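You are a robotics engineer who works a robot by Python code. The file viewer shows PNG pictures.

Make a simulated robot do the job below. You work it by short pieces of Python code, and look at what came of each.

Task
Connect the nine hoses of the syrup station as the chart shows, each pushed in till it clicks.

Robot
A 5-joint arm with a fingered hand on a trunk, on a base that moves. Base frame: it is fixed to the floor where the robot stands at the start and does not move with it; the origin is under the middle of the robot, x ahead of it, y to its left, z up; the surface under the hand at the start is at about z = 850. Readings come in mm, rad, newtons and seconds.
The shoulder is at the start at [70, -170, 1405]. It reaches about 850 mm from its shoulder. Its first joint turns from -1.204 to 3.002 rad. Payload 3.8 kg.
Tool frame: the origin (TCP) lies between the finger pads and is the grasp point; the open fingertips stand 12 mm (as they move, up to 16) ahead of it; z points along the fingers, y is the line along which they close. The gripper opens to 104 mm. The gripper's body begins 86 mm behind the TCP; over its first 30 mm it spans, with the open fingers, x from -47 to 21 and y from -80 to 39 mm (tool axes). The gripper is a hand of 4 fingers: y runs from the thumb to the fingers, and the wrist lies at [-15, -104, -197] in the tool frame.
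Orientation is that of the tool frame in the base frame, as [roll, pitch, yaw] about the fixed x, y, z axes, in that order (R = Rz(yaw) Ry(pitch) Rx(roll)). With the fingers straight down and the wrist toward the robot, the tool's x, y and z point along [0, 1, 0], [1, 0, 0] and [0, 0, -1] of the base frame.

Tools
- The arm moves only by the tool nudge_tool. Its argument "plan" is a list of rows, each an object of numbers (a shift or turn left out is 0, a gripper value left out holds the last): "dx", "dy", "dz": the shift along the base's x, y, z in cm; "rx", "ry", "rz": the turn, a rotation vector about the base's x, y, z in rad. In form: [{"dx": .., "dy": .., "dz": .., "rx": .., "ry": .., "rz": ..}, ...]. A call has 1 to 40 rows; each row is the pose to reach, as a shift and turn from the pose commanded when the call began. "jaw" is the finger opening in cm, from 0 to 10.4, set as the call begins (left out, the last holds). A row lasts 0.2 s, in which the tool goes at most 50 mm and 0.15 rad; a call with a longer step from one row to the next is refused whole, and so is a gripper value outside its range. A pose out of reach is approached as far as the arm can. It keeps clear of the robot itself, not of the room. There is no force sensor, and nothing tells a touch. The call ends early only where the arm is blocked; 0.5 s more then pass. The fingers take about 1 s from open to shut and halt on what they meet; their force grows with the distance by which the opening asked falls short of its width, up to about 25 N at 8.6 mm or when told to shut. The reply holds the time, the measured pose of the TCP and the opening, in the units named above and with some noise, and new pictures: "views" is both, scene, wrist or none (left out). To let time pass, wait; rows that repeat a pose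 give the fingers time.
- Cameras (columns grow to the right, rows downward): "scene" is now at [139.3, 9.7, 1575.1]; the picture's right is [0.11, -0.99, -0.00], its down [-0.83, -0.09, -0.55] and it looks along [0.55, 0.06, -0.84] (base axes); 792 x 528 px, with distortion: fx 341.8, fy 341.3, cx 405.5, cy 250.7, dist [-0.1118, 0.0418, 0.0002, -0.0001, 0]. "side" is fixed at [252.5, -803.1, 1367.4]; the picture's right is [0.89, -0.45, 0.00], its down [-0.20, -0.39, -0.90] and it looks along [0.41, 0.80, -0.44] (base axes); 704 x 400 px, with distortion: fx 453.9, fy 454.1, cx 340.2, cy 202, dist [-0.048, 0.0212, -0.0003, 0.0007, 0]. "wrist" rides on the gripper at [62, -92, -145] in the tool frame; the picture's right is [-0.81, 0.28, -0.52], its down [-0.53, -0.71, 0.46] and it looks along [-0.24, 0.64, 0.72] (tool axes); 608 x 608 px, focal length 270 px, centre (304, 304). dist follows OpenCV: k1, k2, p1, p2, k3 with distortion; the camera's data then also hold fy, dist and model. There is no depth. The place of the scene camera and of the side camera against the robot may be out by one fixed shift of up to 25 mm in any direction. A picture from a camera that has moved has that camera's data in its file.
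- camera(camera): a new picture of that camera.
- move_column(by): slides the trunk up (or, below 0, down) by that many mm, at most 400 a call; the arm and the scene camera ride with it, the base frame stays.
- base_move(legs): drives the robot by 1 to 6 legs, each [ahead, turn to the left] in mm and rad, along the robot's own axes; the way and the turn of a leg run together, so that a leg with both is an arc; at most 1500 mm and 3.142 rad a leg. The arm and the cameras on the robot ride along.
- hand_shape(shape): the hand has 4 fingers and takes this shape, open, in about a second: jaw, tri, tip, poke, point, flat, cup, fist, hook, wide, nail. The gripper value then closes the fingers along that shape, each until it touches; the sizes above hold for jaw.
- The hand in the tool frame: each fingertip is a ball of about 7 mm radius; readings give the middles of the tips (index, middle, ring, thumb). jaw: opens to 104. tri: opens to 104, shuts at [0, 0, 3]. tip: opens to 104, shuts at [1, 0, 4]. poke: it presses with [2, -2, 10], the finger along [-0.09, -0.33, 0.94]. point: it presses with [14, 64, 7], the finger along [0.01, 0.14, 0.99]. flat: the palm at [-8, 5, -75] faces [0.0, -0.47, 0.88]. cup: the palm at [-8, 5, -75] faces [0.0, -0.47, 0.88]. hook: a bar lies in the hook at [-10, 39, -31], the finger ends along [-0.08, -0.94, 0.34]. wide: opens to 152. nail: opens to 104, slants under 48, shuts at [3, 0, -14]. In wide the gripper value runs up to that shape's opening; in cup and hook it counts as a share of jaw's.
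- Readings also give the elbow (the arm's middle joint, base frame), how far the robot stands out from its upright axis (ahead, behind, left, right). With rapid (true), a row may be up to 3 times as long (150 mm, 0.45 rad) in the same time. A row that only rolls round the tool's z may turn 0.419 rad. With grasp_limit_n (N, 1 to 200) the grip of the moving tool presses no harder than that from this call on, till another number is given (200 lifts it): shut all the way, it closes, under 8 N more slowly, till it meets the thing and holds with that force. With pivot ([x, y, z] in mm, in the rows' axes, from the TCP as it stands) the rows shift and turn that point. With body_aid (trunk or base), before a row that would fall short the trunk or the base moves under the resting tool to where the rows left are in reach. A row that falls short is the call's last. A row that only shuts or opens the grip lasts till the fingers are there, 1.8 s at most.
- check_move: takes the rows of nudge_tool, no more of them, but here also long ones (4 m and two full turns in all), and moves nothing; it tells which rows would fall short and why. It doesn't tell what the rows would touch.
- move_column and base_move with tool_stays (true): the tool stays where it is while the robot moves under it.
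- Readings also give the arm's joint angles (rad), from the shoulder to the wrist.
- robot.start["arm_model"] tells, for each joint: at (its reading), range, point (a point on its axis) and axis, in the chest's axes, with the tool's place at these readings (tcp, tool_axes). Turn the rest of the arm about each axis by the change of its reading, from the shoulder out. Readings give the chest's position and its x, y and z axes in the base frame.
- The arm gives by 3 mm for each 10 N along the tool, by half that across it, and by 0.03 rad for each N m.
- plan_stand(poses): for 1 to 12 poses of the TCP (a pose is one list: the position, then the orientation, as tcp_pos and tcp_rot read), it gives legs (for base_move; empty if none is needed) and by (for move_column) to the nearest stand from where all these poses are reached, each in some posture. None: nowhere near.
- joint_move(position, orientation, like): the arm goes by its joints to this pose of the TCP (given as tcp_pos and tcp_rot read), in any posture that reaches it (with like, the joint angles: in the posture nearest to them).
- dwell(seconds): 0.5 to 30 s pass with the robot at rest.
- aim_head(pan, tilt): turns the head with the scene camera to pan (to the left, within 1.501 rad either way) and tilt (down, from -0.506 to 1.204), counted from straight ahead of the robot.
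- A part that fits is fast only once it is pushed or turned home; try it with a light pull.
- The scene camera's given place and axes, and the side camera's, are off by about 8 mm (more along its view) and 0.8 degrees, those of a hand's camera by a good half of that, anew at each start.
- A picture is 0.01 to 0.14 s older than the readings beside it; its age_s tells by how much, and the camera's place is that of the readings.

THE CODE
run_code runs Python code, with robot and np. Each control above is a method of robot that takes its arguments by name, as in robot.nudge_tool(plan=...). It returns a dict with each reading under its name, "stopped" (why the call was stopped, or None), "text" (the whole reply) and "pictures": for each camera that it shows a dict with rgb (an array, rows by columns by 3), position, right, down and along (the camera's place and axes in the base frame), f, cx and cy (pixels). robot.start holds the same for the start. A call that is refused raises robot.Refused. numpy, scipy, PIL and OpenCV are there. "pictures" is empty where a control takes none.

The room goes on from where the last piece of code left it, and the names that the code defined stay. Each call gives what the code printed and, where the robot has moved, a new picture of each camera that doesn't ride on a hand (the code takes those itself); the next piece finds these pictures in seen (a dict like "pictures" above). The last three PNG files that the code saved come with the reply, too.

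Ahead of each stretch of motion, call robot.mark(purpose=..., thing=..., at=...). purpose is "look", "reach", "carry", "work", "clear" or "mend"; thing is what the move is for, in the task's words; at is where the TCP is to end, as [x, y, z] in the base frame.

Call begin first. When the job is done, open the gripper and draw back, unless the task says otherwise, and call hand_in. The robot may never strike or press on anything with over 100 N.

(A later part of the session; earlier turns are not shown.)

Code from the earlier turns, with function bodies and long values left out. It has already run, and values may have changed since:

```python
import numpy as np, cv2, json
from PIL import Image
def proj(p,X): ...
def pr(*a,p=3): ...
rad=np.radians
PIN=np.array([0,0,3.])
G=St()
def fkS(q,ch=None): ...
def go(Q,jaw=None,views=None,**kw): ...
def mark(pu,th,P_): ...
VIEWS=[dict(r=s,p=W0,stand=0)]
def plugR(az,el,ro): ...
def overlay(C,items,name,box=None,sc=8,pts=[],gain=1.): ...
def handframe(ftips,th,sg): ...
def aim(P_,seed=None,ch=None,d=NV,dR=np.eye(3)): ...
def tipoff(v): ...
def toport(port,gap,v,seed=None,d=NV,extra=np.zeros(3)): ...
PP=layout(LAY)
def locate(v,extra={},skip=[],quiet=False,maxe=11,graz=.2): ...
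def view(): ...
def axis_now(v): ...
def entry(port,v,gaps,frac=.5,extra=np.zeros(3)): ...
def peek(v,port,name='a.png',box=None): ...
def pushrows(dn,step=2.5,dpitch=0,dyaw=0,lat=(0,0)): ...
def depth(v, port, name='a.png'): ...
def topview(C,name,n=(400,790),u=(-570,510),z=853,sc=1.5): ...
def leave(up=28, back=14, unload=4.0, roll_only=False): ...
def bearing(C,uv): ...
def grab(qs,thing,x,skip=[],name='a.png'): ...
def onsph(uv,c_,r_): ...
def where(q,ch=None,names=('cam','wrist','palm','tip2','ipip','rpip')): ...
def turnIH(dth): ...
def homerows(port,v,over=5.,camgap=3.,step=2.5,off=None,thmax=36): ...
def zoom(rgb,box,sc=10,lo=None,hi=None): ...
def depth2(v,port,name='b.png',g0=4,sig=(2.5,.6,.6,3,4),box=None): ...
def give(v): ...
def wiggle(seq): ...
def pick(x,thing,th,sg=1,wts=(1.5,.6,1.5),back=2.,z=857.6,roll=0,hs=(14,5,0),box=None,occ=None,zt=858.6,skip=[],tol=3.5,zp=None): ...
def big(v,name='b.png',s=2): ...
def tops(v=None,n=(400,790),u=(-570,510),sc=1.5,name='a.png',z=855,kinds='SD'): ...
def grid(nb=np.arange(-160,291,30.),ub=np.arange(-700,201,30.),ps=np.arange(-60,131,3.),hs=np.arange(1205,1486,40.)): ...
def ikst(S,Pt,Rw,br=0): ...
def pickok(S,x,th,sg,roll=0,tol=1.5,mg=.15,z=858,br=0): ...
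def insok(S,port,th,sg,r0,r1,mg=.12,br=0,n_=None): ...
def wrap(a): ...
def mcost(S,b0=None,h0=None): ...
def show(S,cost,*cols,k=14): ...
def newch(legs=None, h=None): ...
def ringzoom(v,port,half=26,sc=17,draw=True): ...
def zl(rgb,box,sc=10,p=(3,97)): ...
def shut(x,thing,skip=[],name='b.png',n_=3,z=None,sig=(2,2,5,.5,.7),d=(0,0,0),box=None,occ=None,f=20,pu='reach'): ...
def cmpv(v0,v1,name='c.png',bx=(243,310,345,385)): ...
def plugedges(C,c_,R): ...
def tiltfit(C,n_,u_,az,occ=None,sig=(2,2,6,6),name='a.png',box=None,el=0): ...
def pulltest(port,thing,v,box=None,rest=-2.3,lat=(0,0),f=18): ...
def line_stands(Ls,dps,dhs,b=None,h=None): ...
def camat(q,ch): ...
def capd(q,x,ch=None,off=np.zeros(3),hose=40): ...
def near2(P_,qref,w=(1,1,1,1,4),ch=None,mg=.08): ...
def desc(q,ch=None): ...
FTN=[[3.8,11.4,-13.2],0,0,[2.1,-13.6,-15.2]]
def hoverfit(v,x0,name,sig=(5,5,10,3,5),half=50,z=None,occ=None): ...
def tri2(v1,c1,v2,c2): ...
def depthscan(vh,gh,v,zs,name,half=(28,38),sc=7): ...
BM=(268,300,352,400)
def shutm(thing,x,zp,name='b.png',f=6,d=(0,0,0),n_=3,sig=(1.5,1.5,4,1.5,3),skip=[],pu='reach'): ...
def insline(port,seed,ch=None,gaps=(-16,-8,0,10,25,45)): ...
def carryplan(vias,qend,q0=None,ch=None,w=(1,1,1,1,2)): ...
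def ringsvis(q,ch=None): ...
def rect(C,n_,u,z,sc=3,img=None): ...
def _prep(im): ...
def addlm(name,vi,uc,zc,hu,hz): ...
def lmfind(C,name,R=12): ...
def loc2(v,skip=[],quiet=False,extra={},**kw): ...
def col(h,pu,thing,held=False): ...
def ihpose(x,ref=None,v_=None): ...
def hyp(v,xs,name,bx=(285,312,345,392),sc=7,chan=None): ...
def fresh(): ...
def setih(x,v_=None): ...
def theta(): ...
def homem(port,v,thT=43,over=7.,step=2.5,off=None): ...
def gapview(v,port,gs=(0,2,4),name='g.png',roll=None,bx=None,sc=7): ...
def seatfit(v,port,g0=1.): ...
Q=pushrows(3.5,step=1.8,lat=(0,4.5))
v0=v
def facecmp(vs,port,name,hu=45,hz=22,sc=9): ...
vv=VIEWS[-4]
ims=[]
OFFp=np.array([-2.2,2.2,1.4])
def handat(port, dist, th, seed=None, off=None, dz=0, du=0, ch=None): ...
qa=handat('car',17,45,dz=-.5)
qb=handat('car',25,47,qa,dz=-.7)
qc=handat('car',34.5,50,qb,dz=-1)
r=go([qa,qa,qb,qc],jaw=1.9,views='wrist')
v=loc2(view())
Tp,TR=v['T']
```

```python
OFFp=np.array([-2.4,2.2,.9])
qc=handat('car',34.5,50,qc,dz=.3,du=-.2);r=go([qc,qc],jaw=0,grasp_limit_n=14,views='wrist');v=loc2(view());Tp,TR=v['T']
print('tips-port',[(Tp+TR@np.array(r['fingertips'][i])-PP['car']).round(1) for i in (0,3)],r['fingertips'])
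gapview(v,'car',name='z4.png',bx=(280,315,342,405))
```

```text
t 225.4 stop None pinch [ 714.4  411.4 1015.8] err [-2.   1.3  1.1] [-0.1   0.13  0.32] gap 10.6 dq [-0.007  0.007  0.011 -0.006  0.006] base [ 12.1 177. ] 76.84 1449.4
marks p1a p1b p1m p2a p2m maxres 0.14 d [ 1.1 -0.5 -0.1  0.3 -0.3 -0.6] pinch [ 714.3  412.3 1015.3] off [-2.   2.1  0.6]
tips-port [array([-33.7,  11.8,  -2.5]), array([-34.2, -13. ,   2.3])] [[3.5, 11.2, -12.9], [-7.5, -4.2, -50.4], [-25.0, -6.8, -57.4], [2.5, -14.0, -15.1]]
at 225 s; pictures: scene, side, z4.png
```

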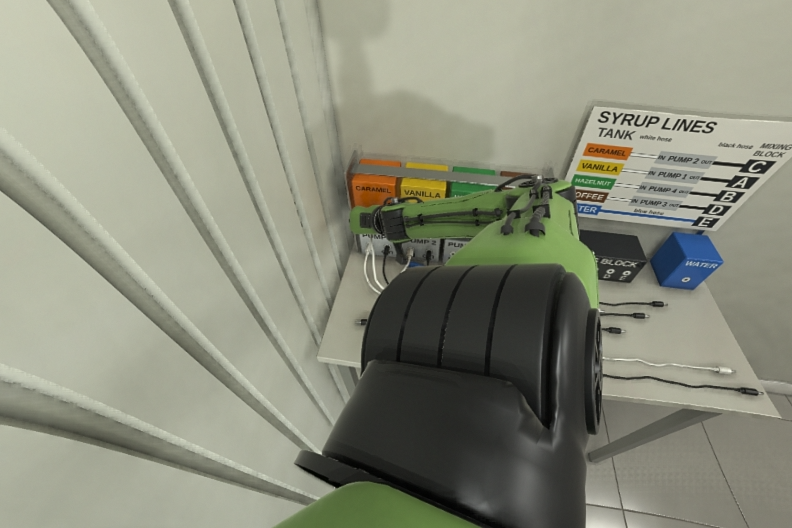

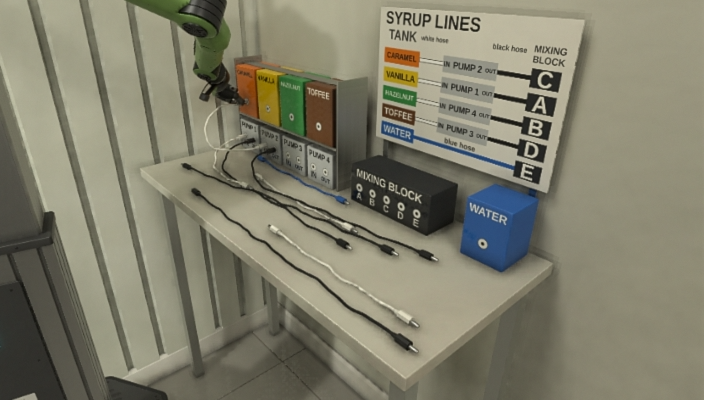

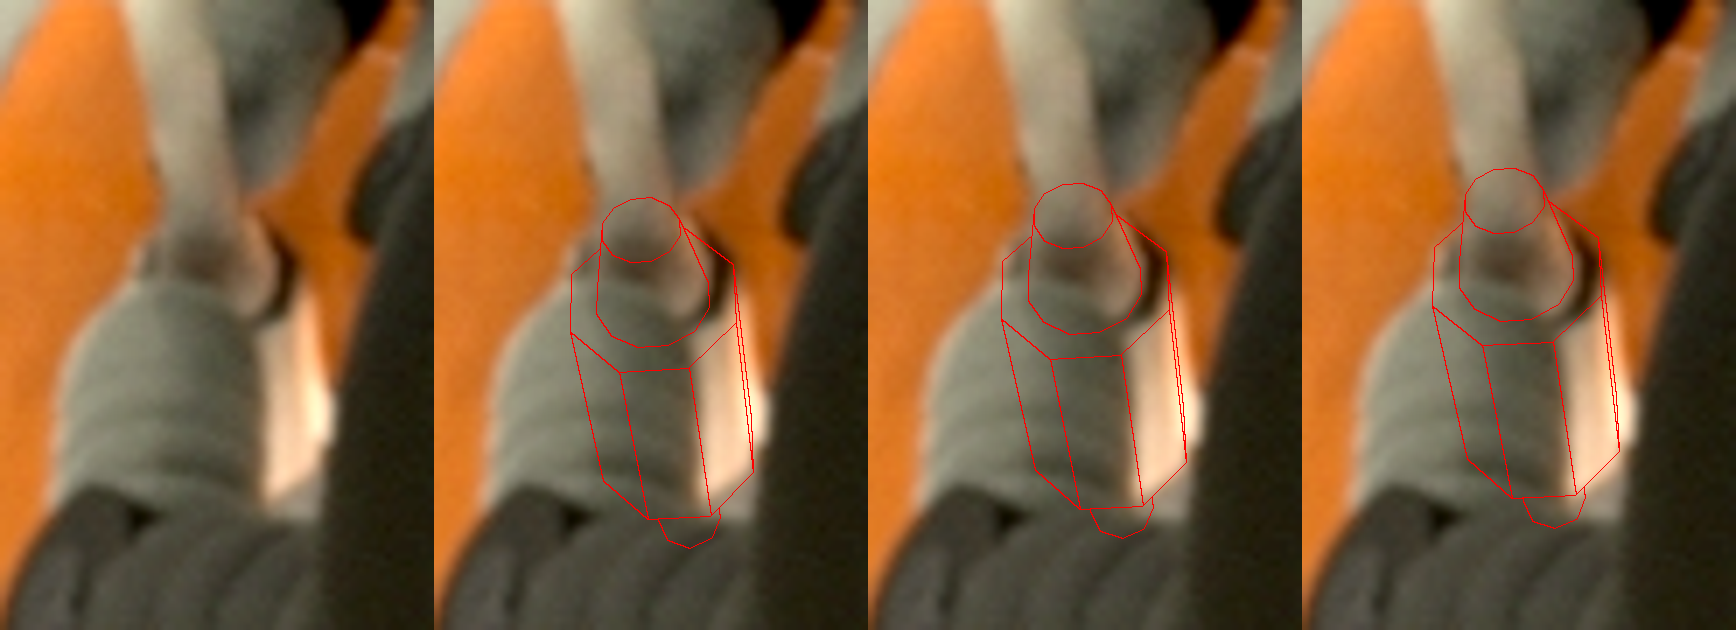

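```python
Q=[];q=qc
for d_,dz_ in ((32,.6),(29.5,.9),(27,1.2),(24.5,1.5),(22.5,1.8)): q=handat('car',d_,51,q,dz=dz_,du=0);Q.append(q)
v0=v;r=go(Q,grasp_limit_n=22,views='wrist');v=loc2(view());Tp,TR=v['T']
print('tips-port',[(Tp+TR@np.array(r['fingertips'][i])-PP['car']).round(1) for i in (0,3)],r['fingertips'],give(v)[0].mean(0))
gapview(v,'car',name='z5.png',bx=(278,310,340,400))
```

```text
t 226.6 stop None pinch [ 717.1  413.2 1017.2] err [-11.3   2.9   1. ] [-0.1   0.28  0.51] gap 8.1 dq [-0.011 -0.     0.027 -0.014  0.   ] base [ 12.1 177. ] 76.84 1449.4
marks p1a p1b p1m p2a p2m maxres 0.1 d [ 1.6 -0.3  0.2 -0.3 -0.5  0.3] pinch [ 717.4  414.5 1016.4] off [-10.9   4.1   0.3]
tips-port [array([-31.3,  13.1,  -3.1]), array([-33.6, -11.3,   0.5])] [[5.3, 10.5, -12.2], [-8.2, -1.7, -59.3], [-25.3, -4.4, -66.1], [6.4, -14.1, -15.2]] [-11.11   3.56  -0.38]
at 227 s; pictures: scene, side, z5.png
```

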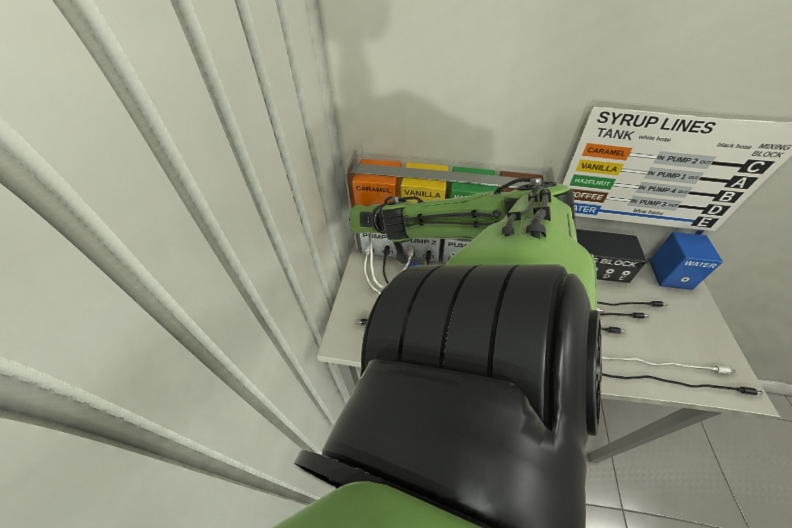

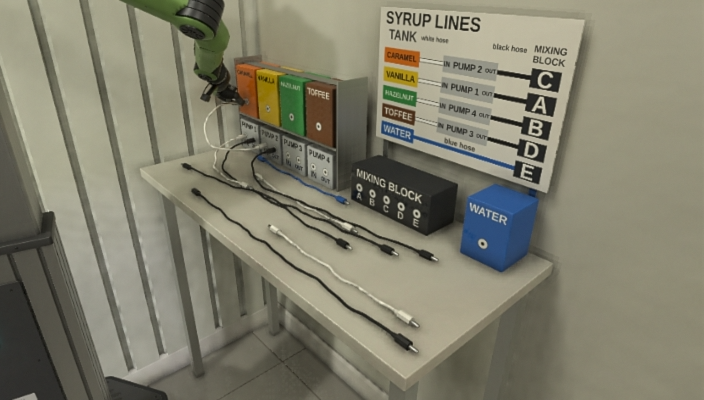

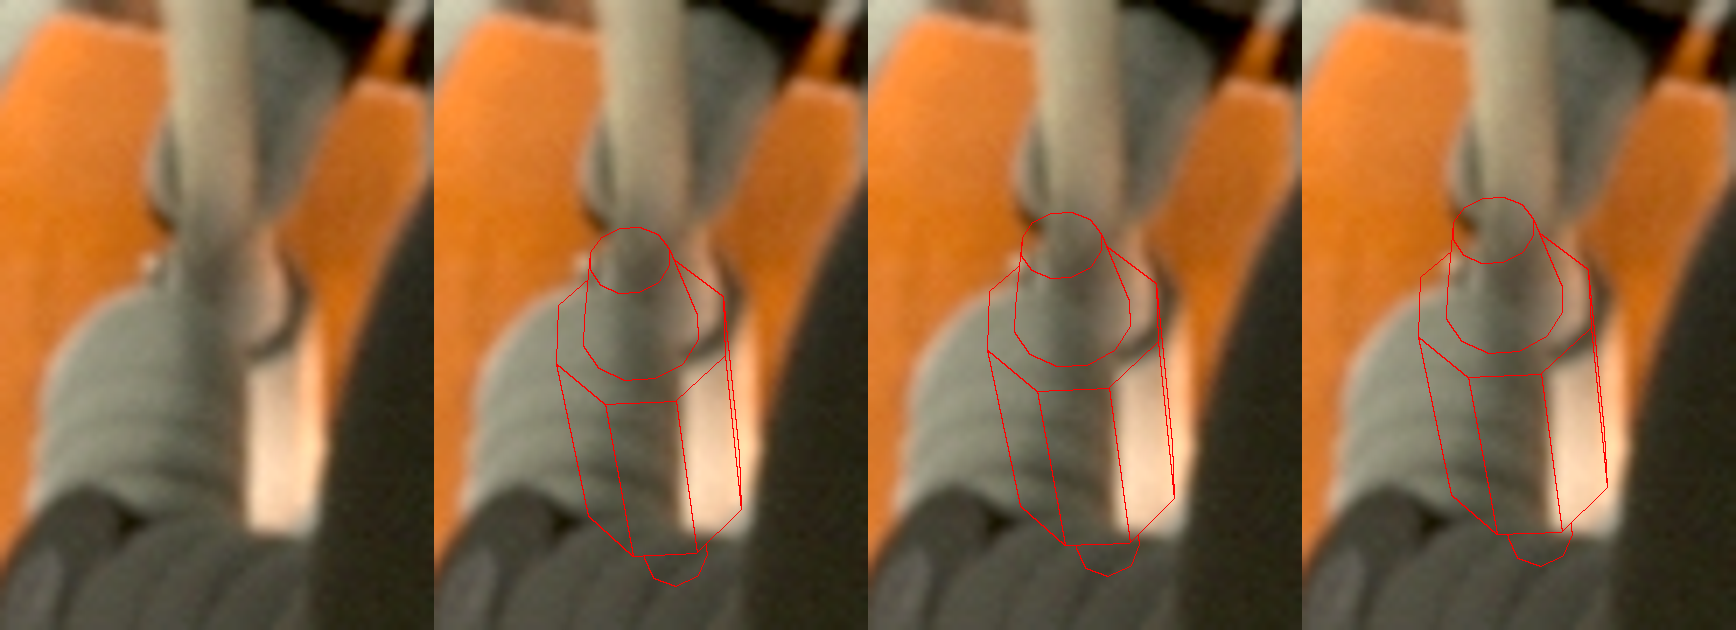

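```python
Q=[];q=G.q
for d_,dz_ in ((27,.8),(32,0)): q=handat('car',d_,50,q,dz=dz_,du=-.3);Q.append(q)
vz4=VIEWS[-2];r=go(Q,grasp_limit_n=16,views='wrist');v=loc2(view());Tp,TR=v['T']
print('tips-port',[(Tp+TR@np.array(r['fingertips'][i])-PP['car']).round(1) for i in (0,3)],r['fingertips'],give(v)[0].mean(0))
gapview(v,'car',name='z6.png',bx=(278,310,340,400));facecmp([VIEWS[-4],vz4,v],'car','z7.png',sc=8)
```

```text
t 227.5 stop None pinch [ 715.6  409.2 1012. ] err [-3.3 -0.9 -2.4] [-0.37  0.13  0.15] gap 2.9 dq [ 0.    -0.006  0.007 -0.007 -0.012] base [ 12.1 177. ] 76.84 1449.4
marks p1a p1b p1m p2a p2m maxres 0.19 d [ 2.3 -1.3 -0.1  0.6 -0.5 -0.8] pinch [ 717.1  409.6 1011.4] off [-1.7 -0.5 -3. ]
tips-port [array([-35.8,   0.9,  -5.3]), array([-34.5,  -8.1,  -2. ])] [[6.5, 3.0, -16.9], [-8.2, -1.7, -59.3], [-25.1, -3.9, -66.5], [4.0, -6.3, -17.6]] [-3.67  0.57 -2.49]
at 228 s; pictures: scene, side, z6.png, z7.png
```

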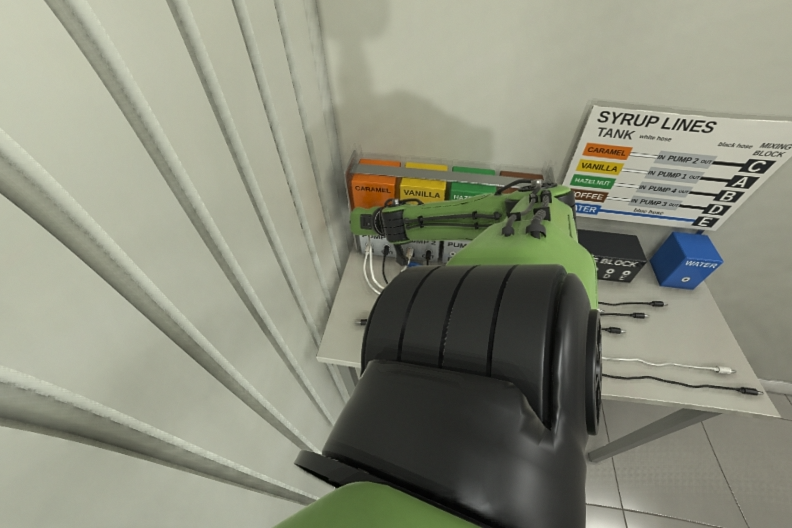

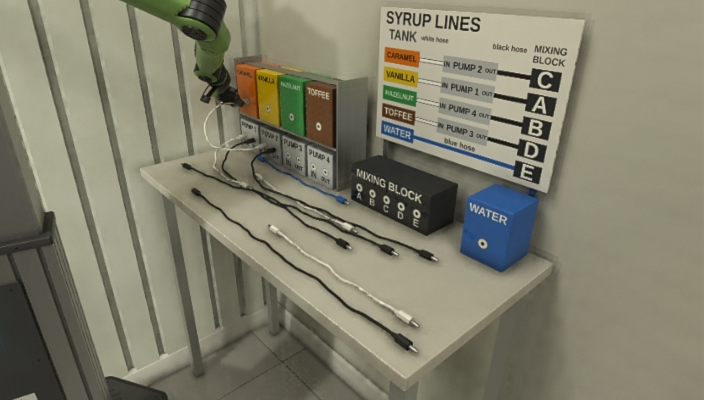

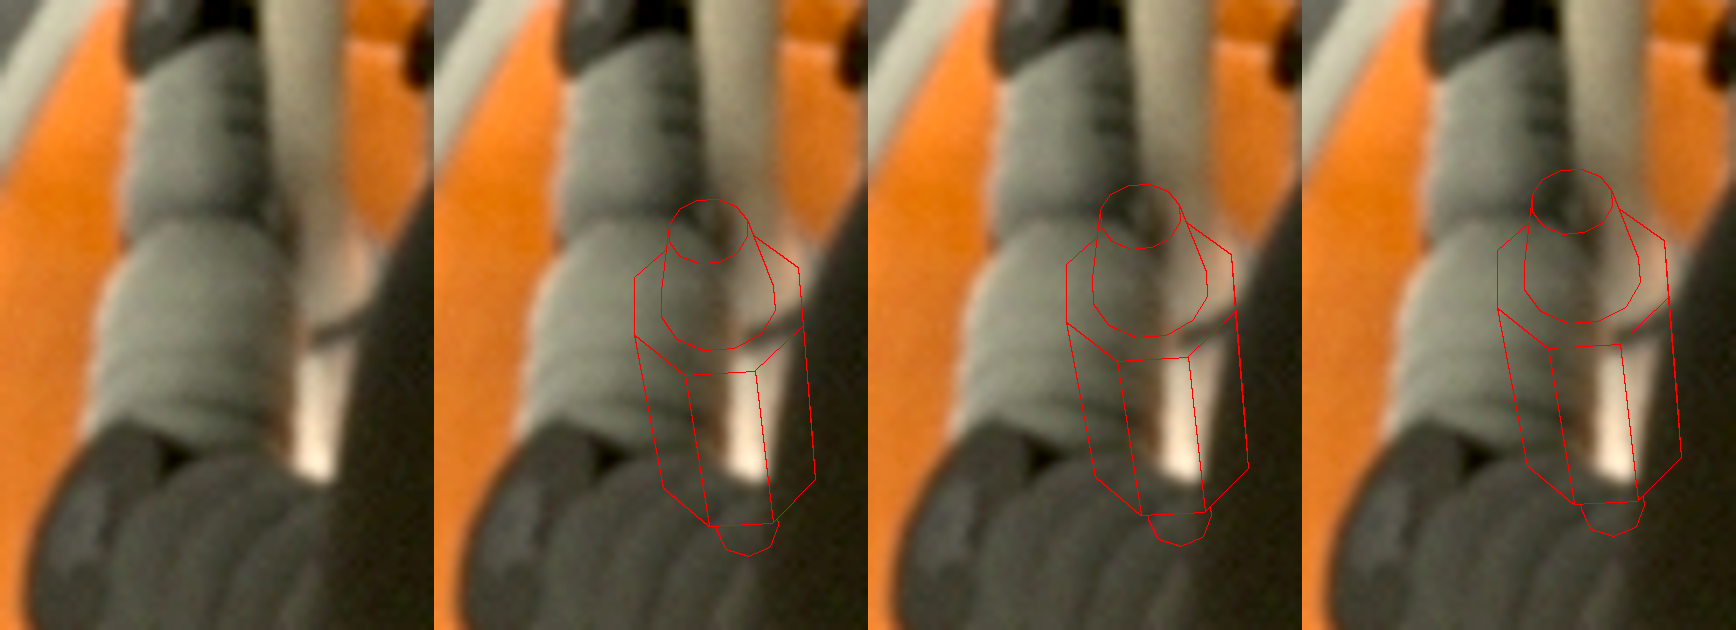

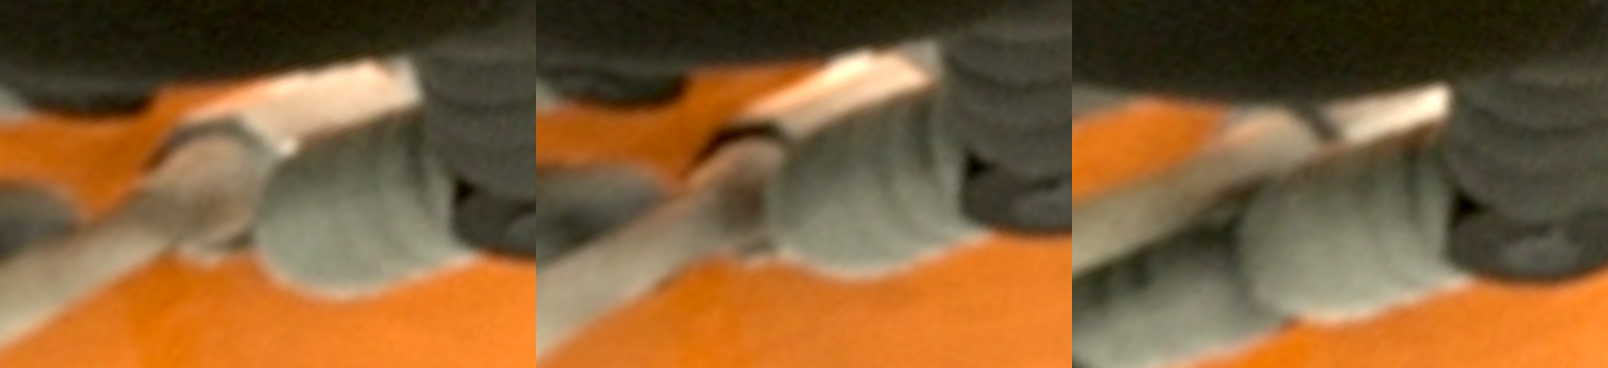

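```python
q1=handat('car',32,50,G.q,dz=-2,du=-.3);q2=handat('car',27,47,q1,dz=0);q3=handat('car',20.5,44,q2,dz=.3,du=-.3)
r=go([q1,q1,q2,q3],jaw=2.2,grasp_limit_n=200,views='wrist');v=loc2(view());Tp,TR=v['T']
print('tips-port',[(Tp+TR@np.array(r['fingertips'][i])-PP['car']).round(1) for i in (0,3)],r['fingertips'],give(v)[0].mean(0))
gapview(v,'car',name='z8.png',bx=(278,310,340,400));facecmp([VIEWS[-8],v],'car','z9.png',sc=9);xd,gd=depth2(v,'car',None,g0=1.5,sig=(2,.3,.3,1.5,2.5),box=BM)
```

```text
t 228.9 stop None pinch [ 727.   411.7 1014.3] err [-3.4  1.6 -0.4] [-0.15  0.18  0.26] gap 23.6 dq [-0.008  0.006  0.011 -0.003  0.005] base [ 12.1 177. ] 76.84 1449.4
marks p1a p1b p1m p2a maxres 0.05 d [ 1.2 -0.   0.  -0.2 -0.4  0.1] pinch [ 727.9  412.6 1014.9] off [-2.5  2.5  0.3]
tips-port [array([-20. ,  20.9,  -0. ]), array([-21. , -17.5,   0.4])] [[2.5, 19.8, -13.5], [-7.4, -3.7, -48.5], [-25.7, -7.6, -54.6], [2.6, -18.6, -15.4]] [-3.25  1.93  0.42]
shoulder gap,du,dz,yaw,pitch [ 2.3  0.3  0.9 -0.9 -1.6  0.4] 110
tips in plug frame [array([-4.9, 20.2, -1.5]), array([ -5.3, -18.2,  -1.1])]
at 229 s; pictures: scene, side, z8.png, z9.png
```

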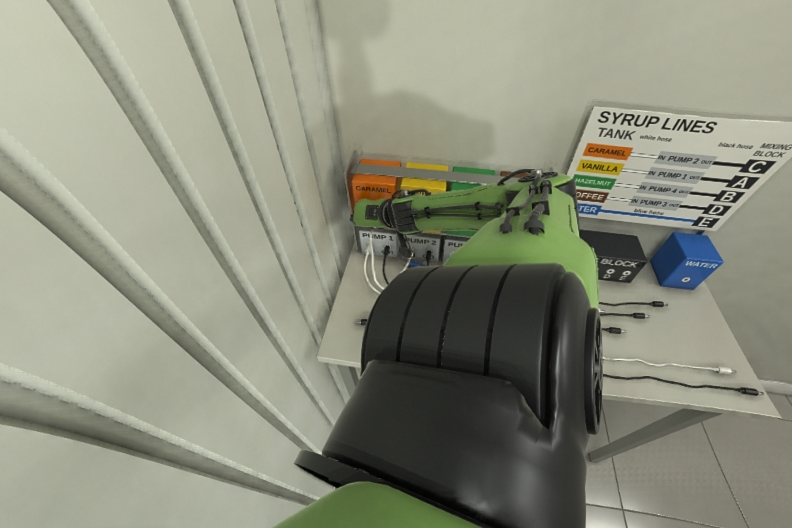

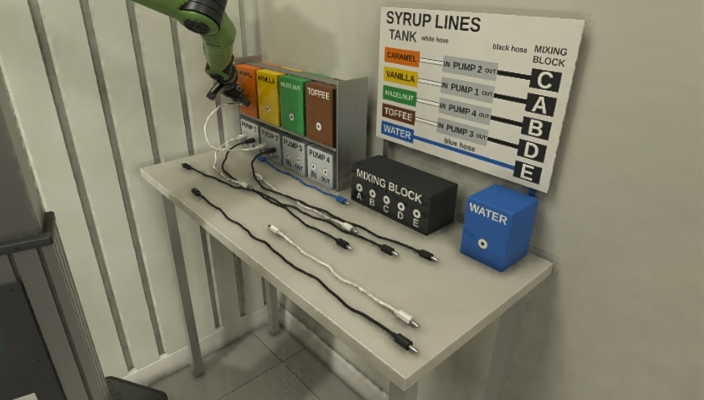

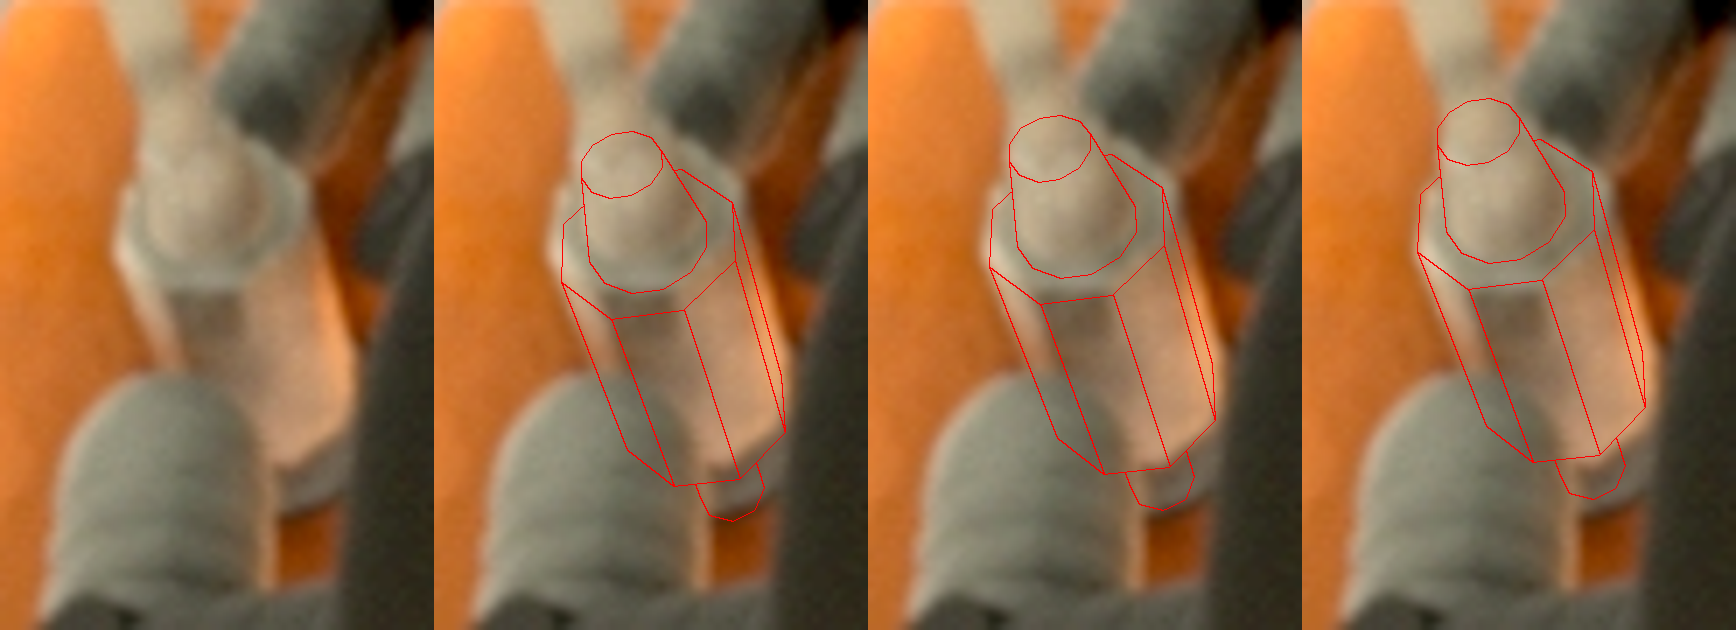

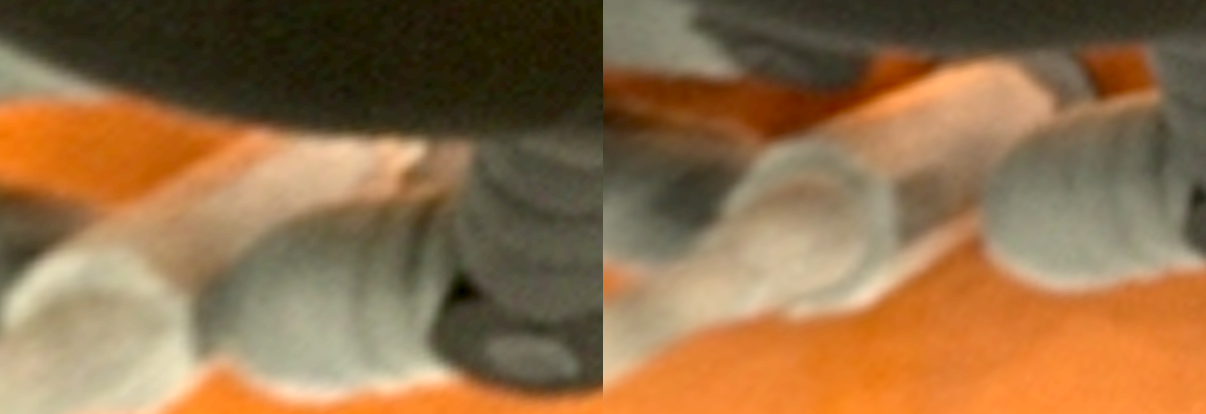

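```python
for i,v_ in enumerate(VIEWS):
    if 'ch' not in v_ or 'off' not in v_: continue
    P_=v_['T'][0]+v_['T'][1]@PIN
    if P_[0]>712:
        e,zt=give(v_);ft=np.array(v_['r']['fingertips'])
        pr(i,'pinch',P_.round(1),'off',v_['off'].round(1),'give',e.mean(0).round(1),'toolz',zt.round(2),'ix',ft[0].round(0),'th',ft[3].round(0),p=2)
```

```text
18 pinch [722.8 265.8 895.6] off [-2.7  0.1 -0.1] give [-2.5  0.3 -0. ] toolz [ 0.48  0.3  -0.82] ix [  4.  11. -13.] th [  2. -13. -15.]
19 pinch [735.6 266.7 895.9] off [-5.3  0.  -0.8] give [-5.   0.2 -0.9] toolz [ 0.51  0.32 -0.8 ] ix [  4.  12. -14.] th [  1. -13. -15.]
20 pinch [734.  267.3 894.9] off [ 0.1  0.6 -1.8] give [-0.1  0.6 -1.3] toolz [ 0.51  0.32 -0.8 ] ix [  4.  12. -13.] th [  2. -12. -16.]
21 pinch [733.1 267.4 895.1] off [ 3.7  0.7 -1.6] give [ 3.1  0.7 -0.7] toolz [ 0.51  0.32 -0.8 ] ix [  4.  12. -13.] th [  4. -12. -15.]
32 pinch [722.1 438.9 893.5] off [-2.3  0.7  0.2] give [-2.2  0.7  0.1] toolz [ 0.46  0.54 -0.7 ] ix [  3.  10. -13.] th [  2. -14. -15.]
33 pinch [732.3 439.1 894.6] off [-6.8  0.7 -0.5] give [-6.5  0.6 -1. ] toolz [ 0.54  0.52 -0.66] ix [  3.  10. -13.] th [ -1. -12. -15.]
34 pinch [733.7 438.6 894. ] off [-8.3  0.2 -1.2] give [-7.7  0.2 -1.2] toolz [ 0.54  0.52 -0.66] ix [  4.  10. -14.] th [ -1. -12. -15.]
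35 pinch [734.3 439.5 894.7] off [-8.7  0.4 -2. ] give [-8.2  0.1 -2.3] toolz [ 0.54  0.52 -0.66] ix [  4.  10. -14.] th [ -1. -12. -15.]
36 pinch [734.3 438.9 894.8] off [-8.7  0.5  1.4] give [-8.1  0.6  0.9] toolz [ 0.54  0.52 -0.66] ix [  4.  10. -14.] th [ -1. -12. -15.]
37 pinch [736.9 438.7 893.7] off [-9.7  0.3 -0.6] give [-9.1  0.4 -1. ] toolz [ 0.55  0.52 -0.65] ix [  4.  10. -14.] th [ -1. -12. -15.]
38 pinch [738.  437.9 893.9] off [-11.1  -0.5  -0.1] give [-10.1   0.   -0.6] toolz [ 0.56  0.53 -0.64] ix [  4.  10. -14.] th [ -2. -12. -15.]
39 pinch [735.9 438.8 893.8] off [ 3.8  0.4 -0.2] give [3.3 0.7 0.4] toolz [ 0.56  0.53 -0.64] ix [  4.  10. -13.] th [  1. -15. -14.]
44 pinch [719.7 387.1 894.6] off [-1.7  0.2 -0.6] give [-2.7  0.1 -0.5] toolz [ 0.49  0.5  -0.71] ix [  4.  11. -13.] th [  3. -14. -15.]
45 pinch [733.5 386.9 894.6] off [-6.7 -0.3 -1.7] give [-6.3 -0.2 -1.9] toolz [ 0.48  0.49 -0.72] ix [  4.  11. -13.] th [  1. -13. -15.]
46 pinch [730.6 386.9 894.6] off [ 2.8 -0.2 -0.8] give [ 2.5  0.2 -0. ] toolz [ 0.48  0.49 -0.72] ix [  4.  11. -13.] th [  3. -14. -15.]
54 pinch [719.3 319.2 894.3] off [-4.3  0.9  2.1] give [-3.6  1.2  2.2] toolz [ 0.42 -0.07 -0.9 ] ix [  3.  13. -13.] th [  1. -11. -16.]
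55 pinch [720.7 320.1 895.4] off [-4.9  0.7  1.5] give [-4.2  0.5  1.6] toolz [ 0.42 -0.07 -0.9 ] ix [  3.  13. -13.] th [  3. -12. -16.]
61 pinch [720.5 321.8 893.7] off [-4.4  2.2  0.8] give [-4.8  1.9  1.4] toolz [ 0.48 -0.06 -0.87] ix [  3.  11. -14.] th [  2. -13. -16.]
62 pinch [721.4 317.8 887.2] off [-3.3  0.5  1.3] give [-3.1  0.5  1.4] toolz [ 0.46 -0.08 -0.88] ix [  5.   6. -14.] th [  3.  -9. -16.]
70 pinch [714.5 319.2 895.8] off [-3.9  1.   2.7] give [-3.4  1.   2.8] toolz [ 0.45 -0.11 -0.89] ix [  3.  11. -13.] th [  3. -14. -14.]
71 pinch [721.1 319.  896. ] off [-5.3  0.8  1.6] give [-5.   0.8  1.5] toolz [ 0.48 -0.09 -0.87] ix [  3.  11. -13.] th [  2. -14. -15.]
72 pinch [730.2 319.2 896.9] off [-10.2   1.1   1.6] give [-8.8  1.   1.5] toolz [ 0.52 -0.05 -0.85] ix [  4.  11. -14.] th [  2. -14. -15.]
73 pinch [727.3 319.2 896.9] off [0.6 1.  1.6] give [0.4 0.9 2.3] toolz [ 0.52 -0.07 -0.85] ix [  3.  10. -13.] th [  5. -14. -14.]
89 pinch [ 719.8  412.4 1010.9] off [-2.1  2.3  1.6] give [-2.8  2.3  1.6] toolz [ 0.61  0.12 -0.78] ix [  4.  11. -15.] th [  4. -13. -14.]
90 pinch [ 733.5  412.4 1014.3] off [-5.7  1.9  1.5] give [-6.5  1.6  0.4] toolz [ 0.69  0.06 -0.72] ix [ 10.  10. -15.] th [  5. -13. -16.]
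91 pinch [ 734.5  414.5 1014.6] off [-8.2  4.  -2.7] give [-8.7  3.5 -3.1] toolz [ 0.69  0.06 -0.72] ix [  5.  11. -14.] th [  6. -13. -16.]
92 pinch [ 713.7  412.7 1013.6] off [-2.4  2.2  0.7] give [-3.2  1.5  1.3] toolz [ 0.76 -0.05 -0.64] ix [  3.  18. -14.] th [  3. -17. -15.]
93 pinch [ 714.3  412.3 1015.3] off [-2.   2.1  0.6] give [-2.6  1.9  0.9] toolz [ 0.76 -0.05 -0.64] ix [  4.  11. -13.] th [  2. -14. -15.]
94 pinch [ 717.4  414.5 1016.4] off [-10.9   4.1   0.3] give [-11.1   3.6  -0.4] toolz [ 0.78 -0.05 -0.63] ix [  5.  10. -12.] th [  6. -14. -15.]
95 pinch [ 717.1  409.6 1011.4] off [-1.7 -0.5 -3. ] give [-3.7  0.6 -2.5] toolz [ 0.76 -0.05 -0.64] ix [  6.   3. -17.] th [  4.  -6. -18.]
96 pinch [ 727.9  412.6 1014.9] off [-2.5  2.5  0.3] give [-3.3  1.9  0.4] toolz [ 0.69  0.02 -0.72] ix [  2.  20. -14.] th [  3. -19. -15.]
at 229 s; pictures: none, as the robot has not moved
```

```python
OFFp=np.array([-2.5,2.4,.5])
q1=handat('car',23.5,48,G.q,dz=.5,du=-.2);r=go([q1,q1],jaw=2.2);r=go([q1,q1],jaw=0,grasp_limit_n=14,views='wrist');v=loc2(view());Tp,TR=v['T']
def tipsrep(v,port):
    Tp,TR=v['T'];r=v['r'];pr('tips-port',*[(Tp+TR@np.array(r['fingertips'][i])-PP[port]).round(1) for i in (0,3)],'ix',np.array(r['fingertips'][0]),'th',np.array(r['fingertips'][3]),'give',give(v)[0].mean(0),p=1)
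tipsrep(v,'car');gapview(v,'car',name='a1.png',bx=(278,310,340,400))
```

```text
t 229.5 stop None pinch [ 722.8  412.  1016.5] err [-4.6  2.   1.2] [-0.02  0.19  0.23] gap 23.6 dq [-0.01   0.007  0.012 -0.002  0.009] base [ 12.1 177. ] 76.84 1449.4
t 231.2 stop None pinch [ 723.5  412.1 1015.7] err [-4.   2.1  0.4] [-0.02  0.19  0.23] gap 10.5 dq [-0.013  0.012  0.013  0.     0.014] base [ 12.1 177. ] 76.84 1449.4
marks p1a p1b p1m p2a maxres 0.07 d [ 1.2  0.1  0.3  0.  -0.4 -0. ] pinch [ 724.6  412.6 1016.4] off [-2.9  2.6  1.1]
tips-port [-23.7  13.4   0. ] [-24.  -12.6   2.2] ix [  3.   12.4 -13.6] th [  2.8 -13.7 -14.8] give [-3.7  1.9  1.1]
at 231 s; pictures: scene, side, a1.png
```

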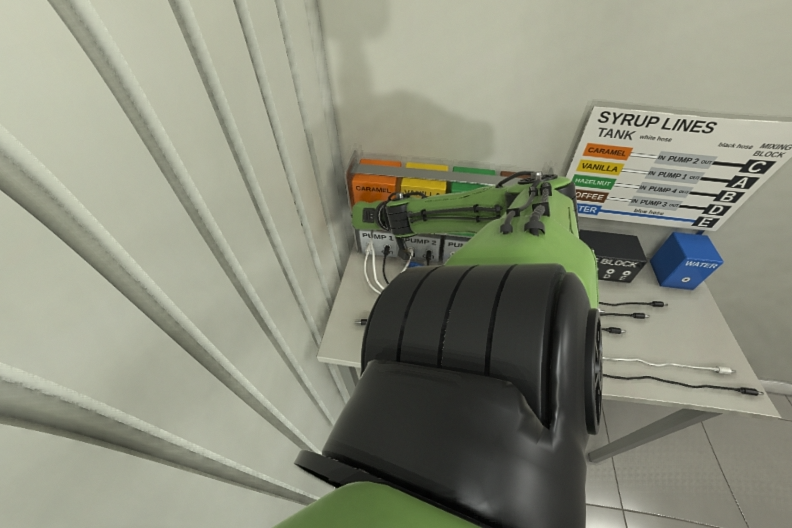

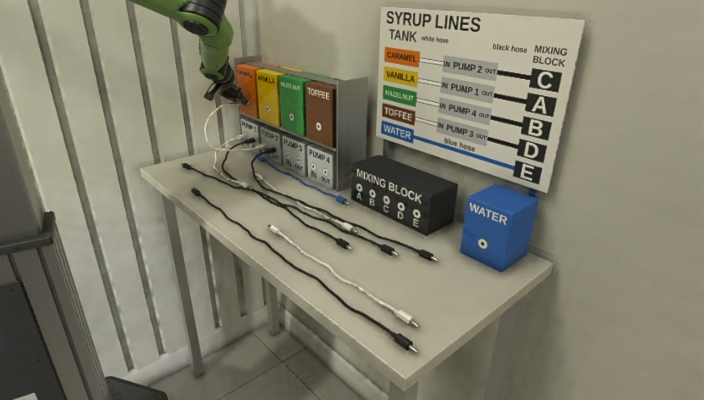

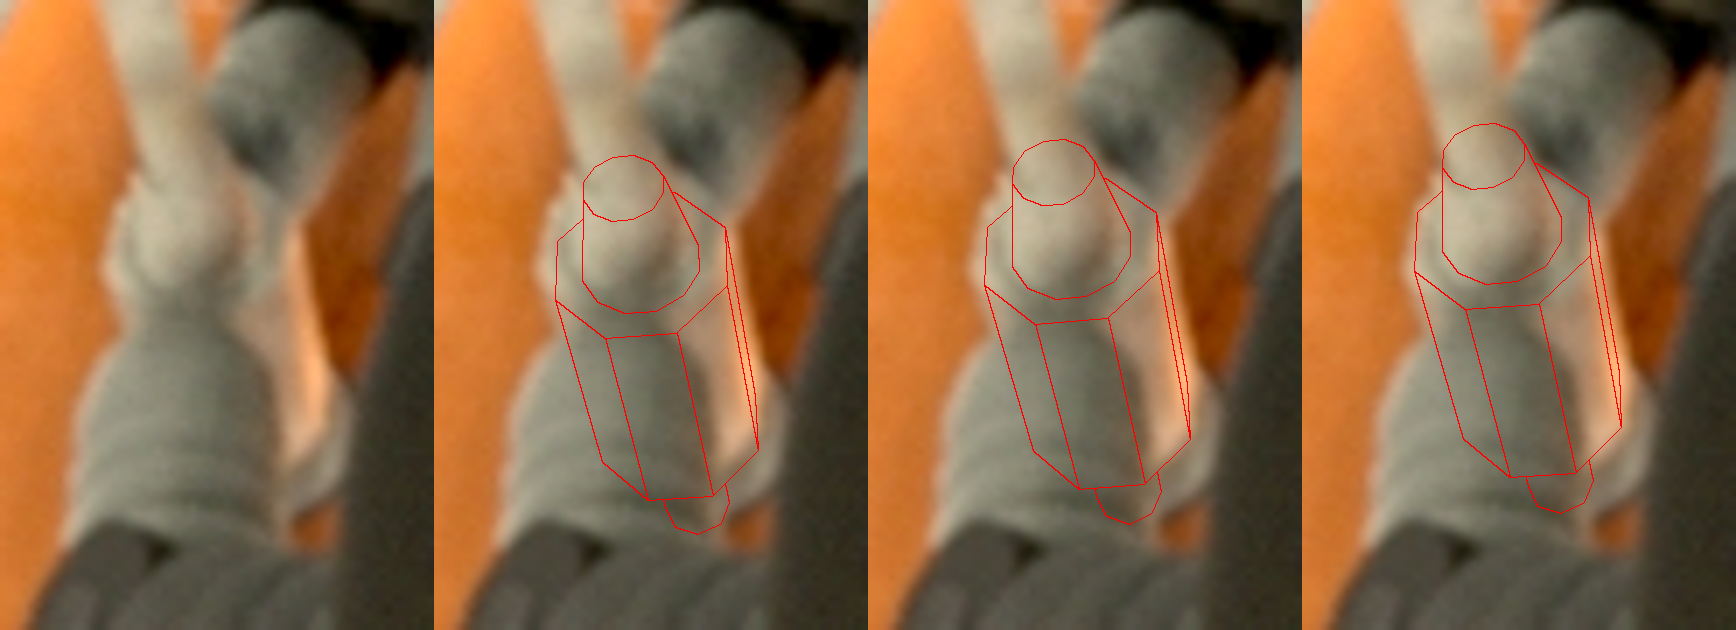

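```python
Q=[];q=G.q
for d_,dz_ in ((21,0),(18.5,-.4),(16,-.8),(13.5,-1.1),(11.5,-1.3)): q=handat('car',d_,48,q,dz=dz_,du=-.6);Q.append(q)
v0=v;r=go(Q,grasp_limit_n=23,views='wrist');v=loc2(view());tipsrep(v,'car');gapview(v,'car',name='a2.png',bx=(278,305,340,395));facecmp([v0,v],'car','a3.png')
```

```text
t 232.6 stop None pinch [ 729.8  412.7 1015.8] err [-9.7  3.2  2.4] [0.02 0.22 0.45] gap 9.9 dq [-0.009  0.006  0.024 -0.011  0.008] base [ 12.1 177. ] 76.84 1449.4
marks p1a p1b p1m p2a maxres 0.12 d [ 1.7 -0.3 -0.1  0.1 -0.5 -0.3] pinch [ 730.9  413.9 1016.2] off [-8.5  4.2  2.7]
tips-port [-17.   14.6  -1. ] [-19.3 -12.8   0.6] ix [  3.7  12.3 -12.5] th [  4.8 -15.1 -15.3] give [-8.7  4.3  2.4]
at 233 s; pictures: scene, side, a2.png, a3.png
```

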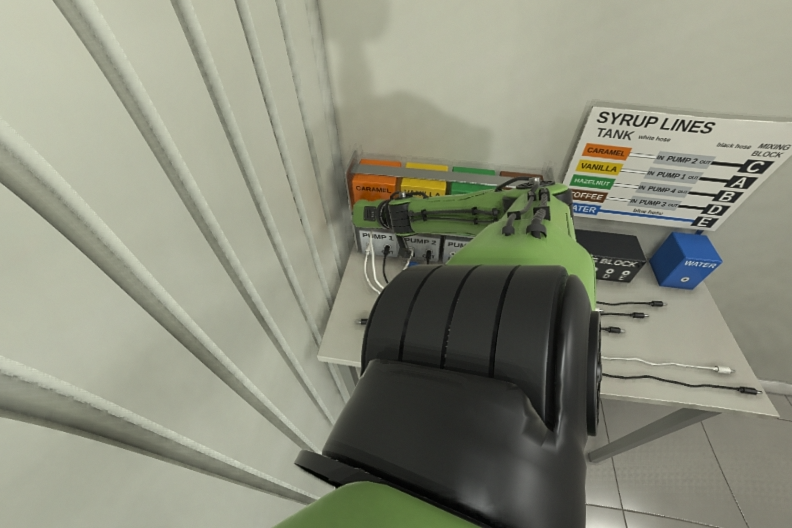

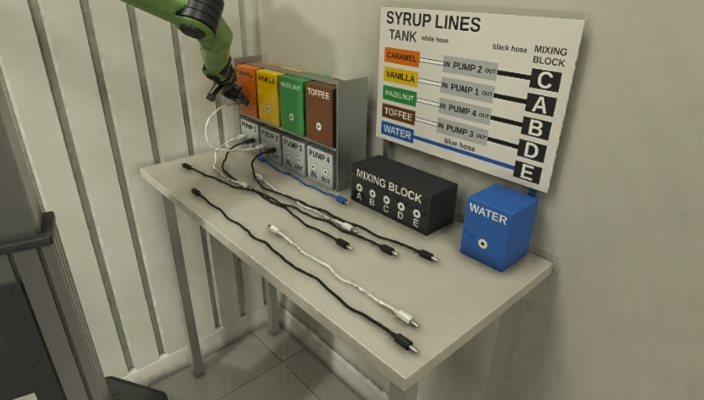

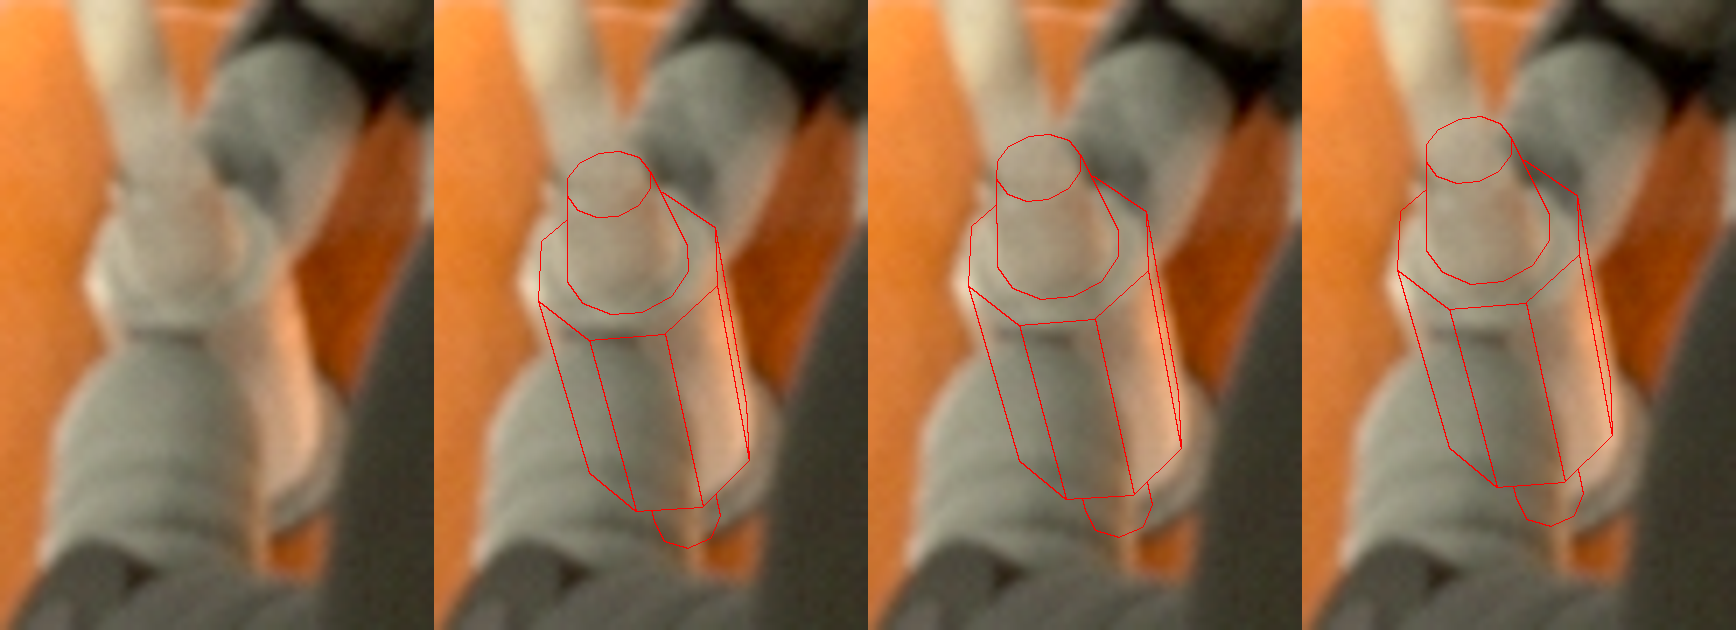

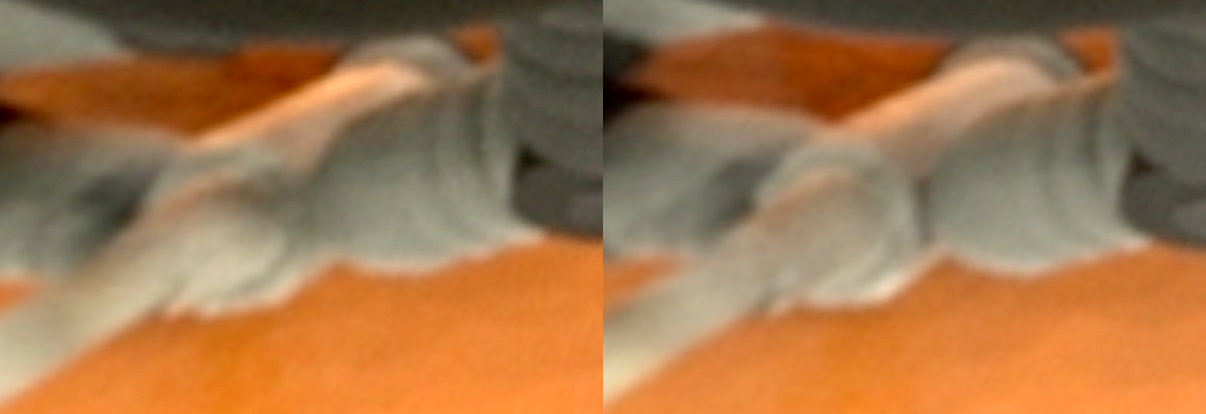

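```python
Q=[];q=G.q
for d_,dz_ in ((16,-.3),(20,.5),(23,1.0)): q=handat('car',d_,48,q,dz=dz_,du=-.2);Q.append(q)
mark('work','white hose at CARAMEL: light pull',fkS(Q[-1])[0]);v0=v;r=go(Q,grasp_limit_n=18,views='wrist');v=loc2(view());tipsrep(v,'car');gapview(v,'car',name='a4.png',bx=(278,305,340,395));facecmp([VIEWS[-3],v0,v],'car','a5.png',sc=8)
```

```text
t 233.7 stop None pinch [ 727.   411.2 1015.2] err [-0.9  1.2 -0.5] [-0.28  0.    0.31] gap 8.2 dq [-0.005  0.007  0.007 -0.001  0.001] base [ 12.1 177. ] 76.84 1449.4
marks p1a p1b p1m p2a maxres 0.12 d [ 1.6 -0.7  0.6  0.1 -0.5 -0.3] pinch [ 728.   412.  1015.7] off [ 0.1  1.9 -0.1]
tips-port [-20.6  10.8  -2.5] [-20.2 -13.1   3.3] ix [  4.7  10.5 -12.6] th [  1.3 -13.7 -15.7] give [-1.3  2.   0.1]
at 234 s; pictures: scene, side, a4.png, a5.png
```

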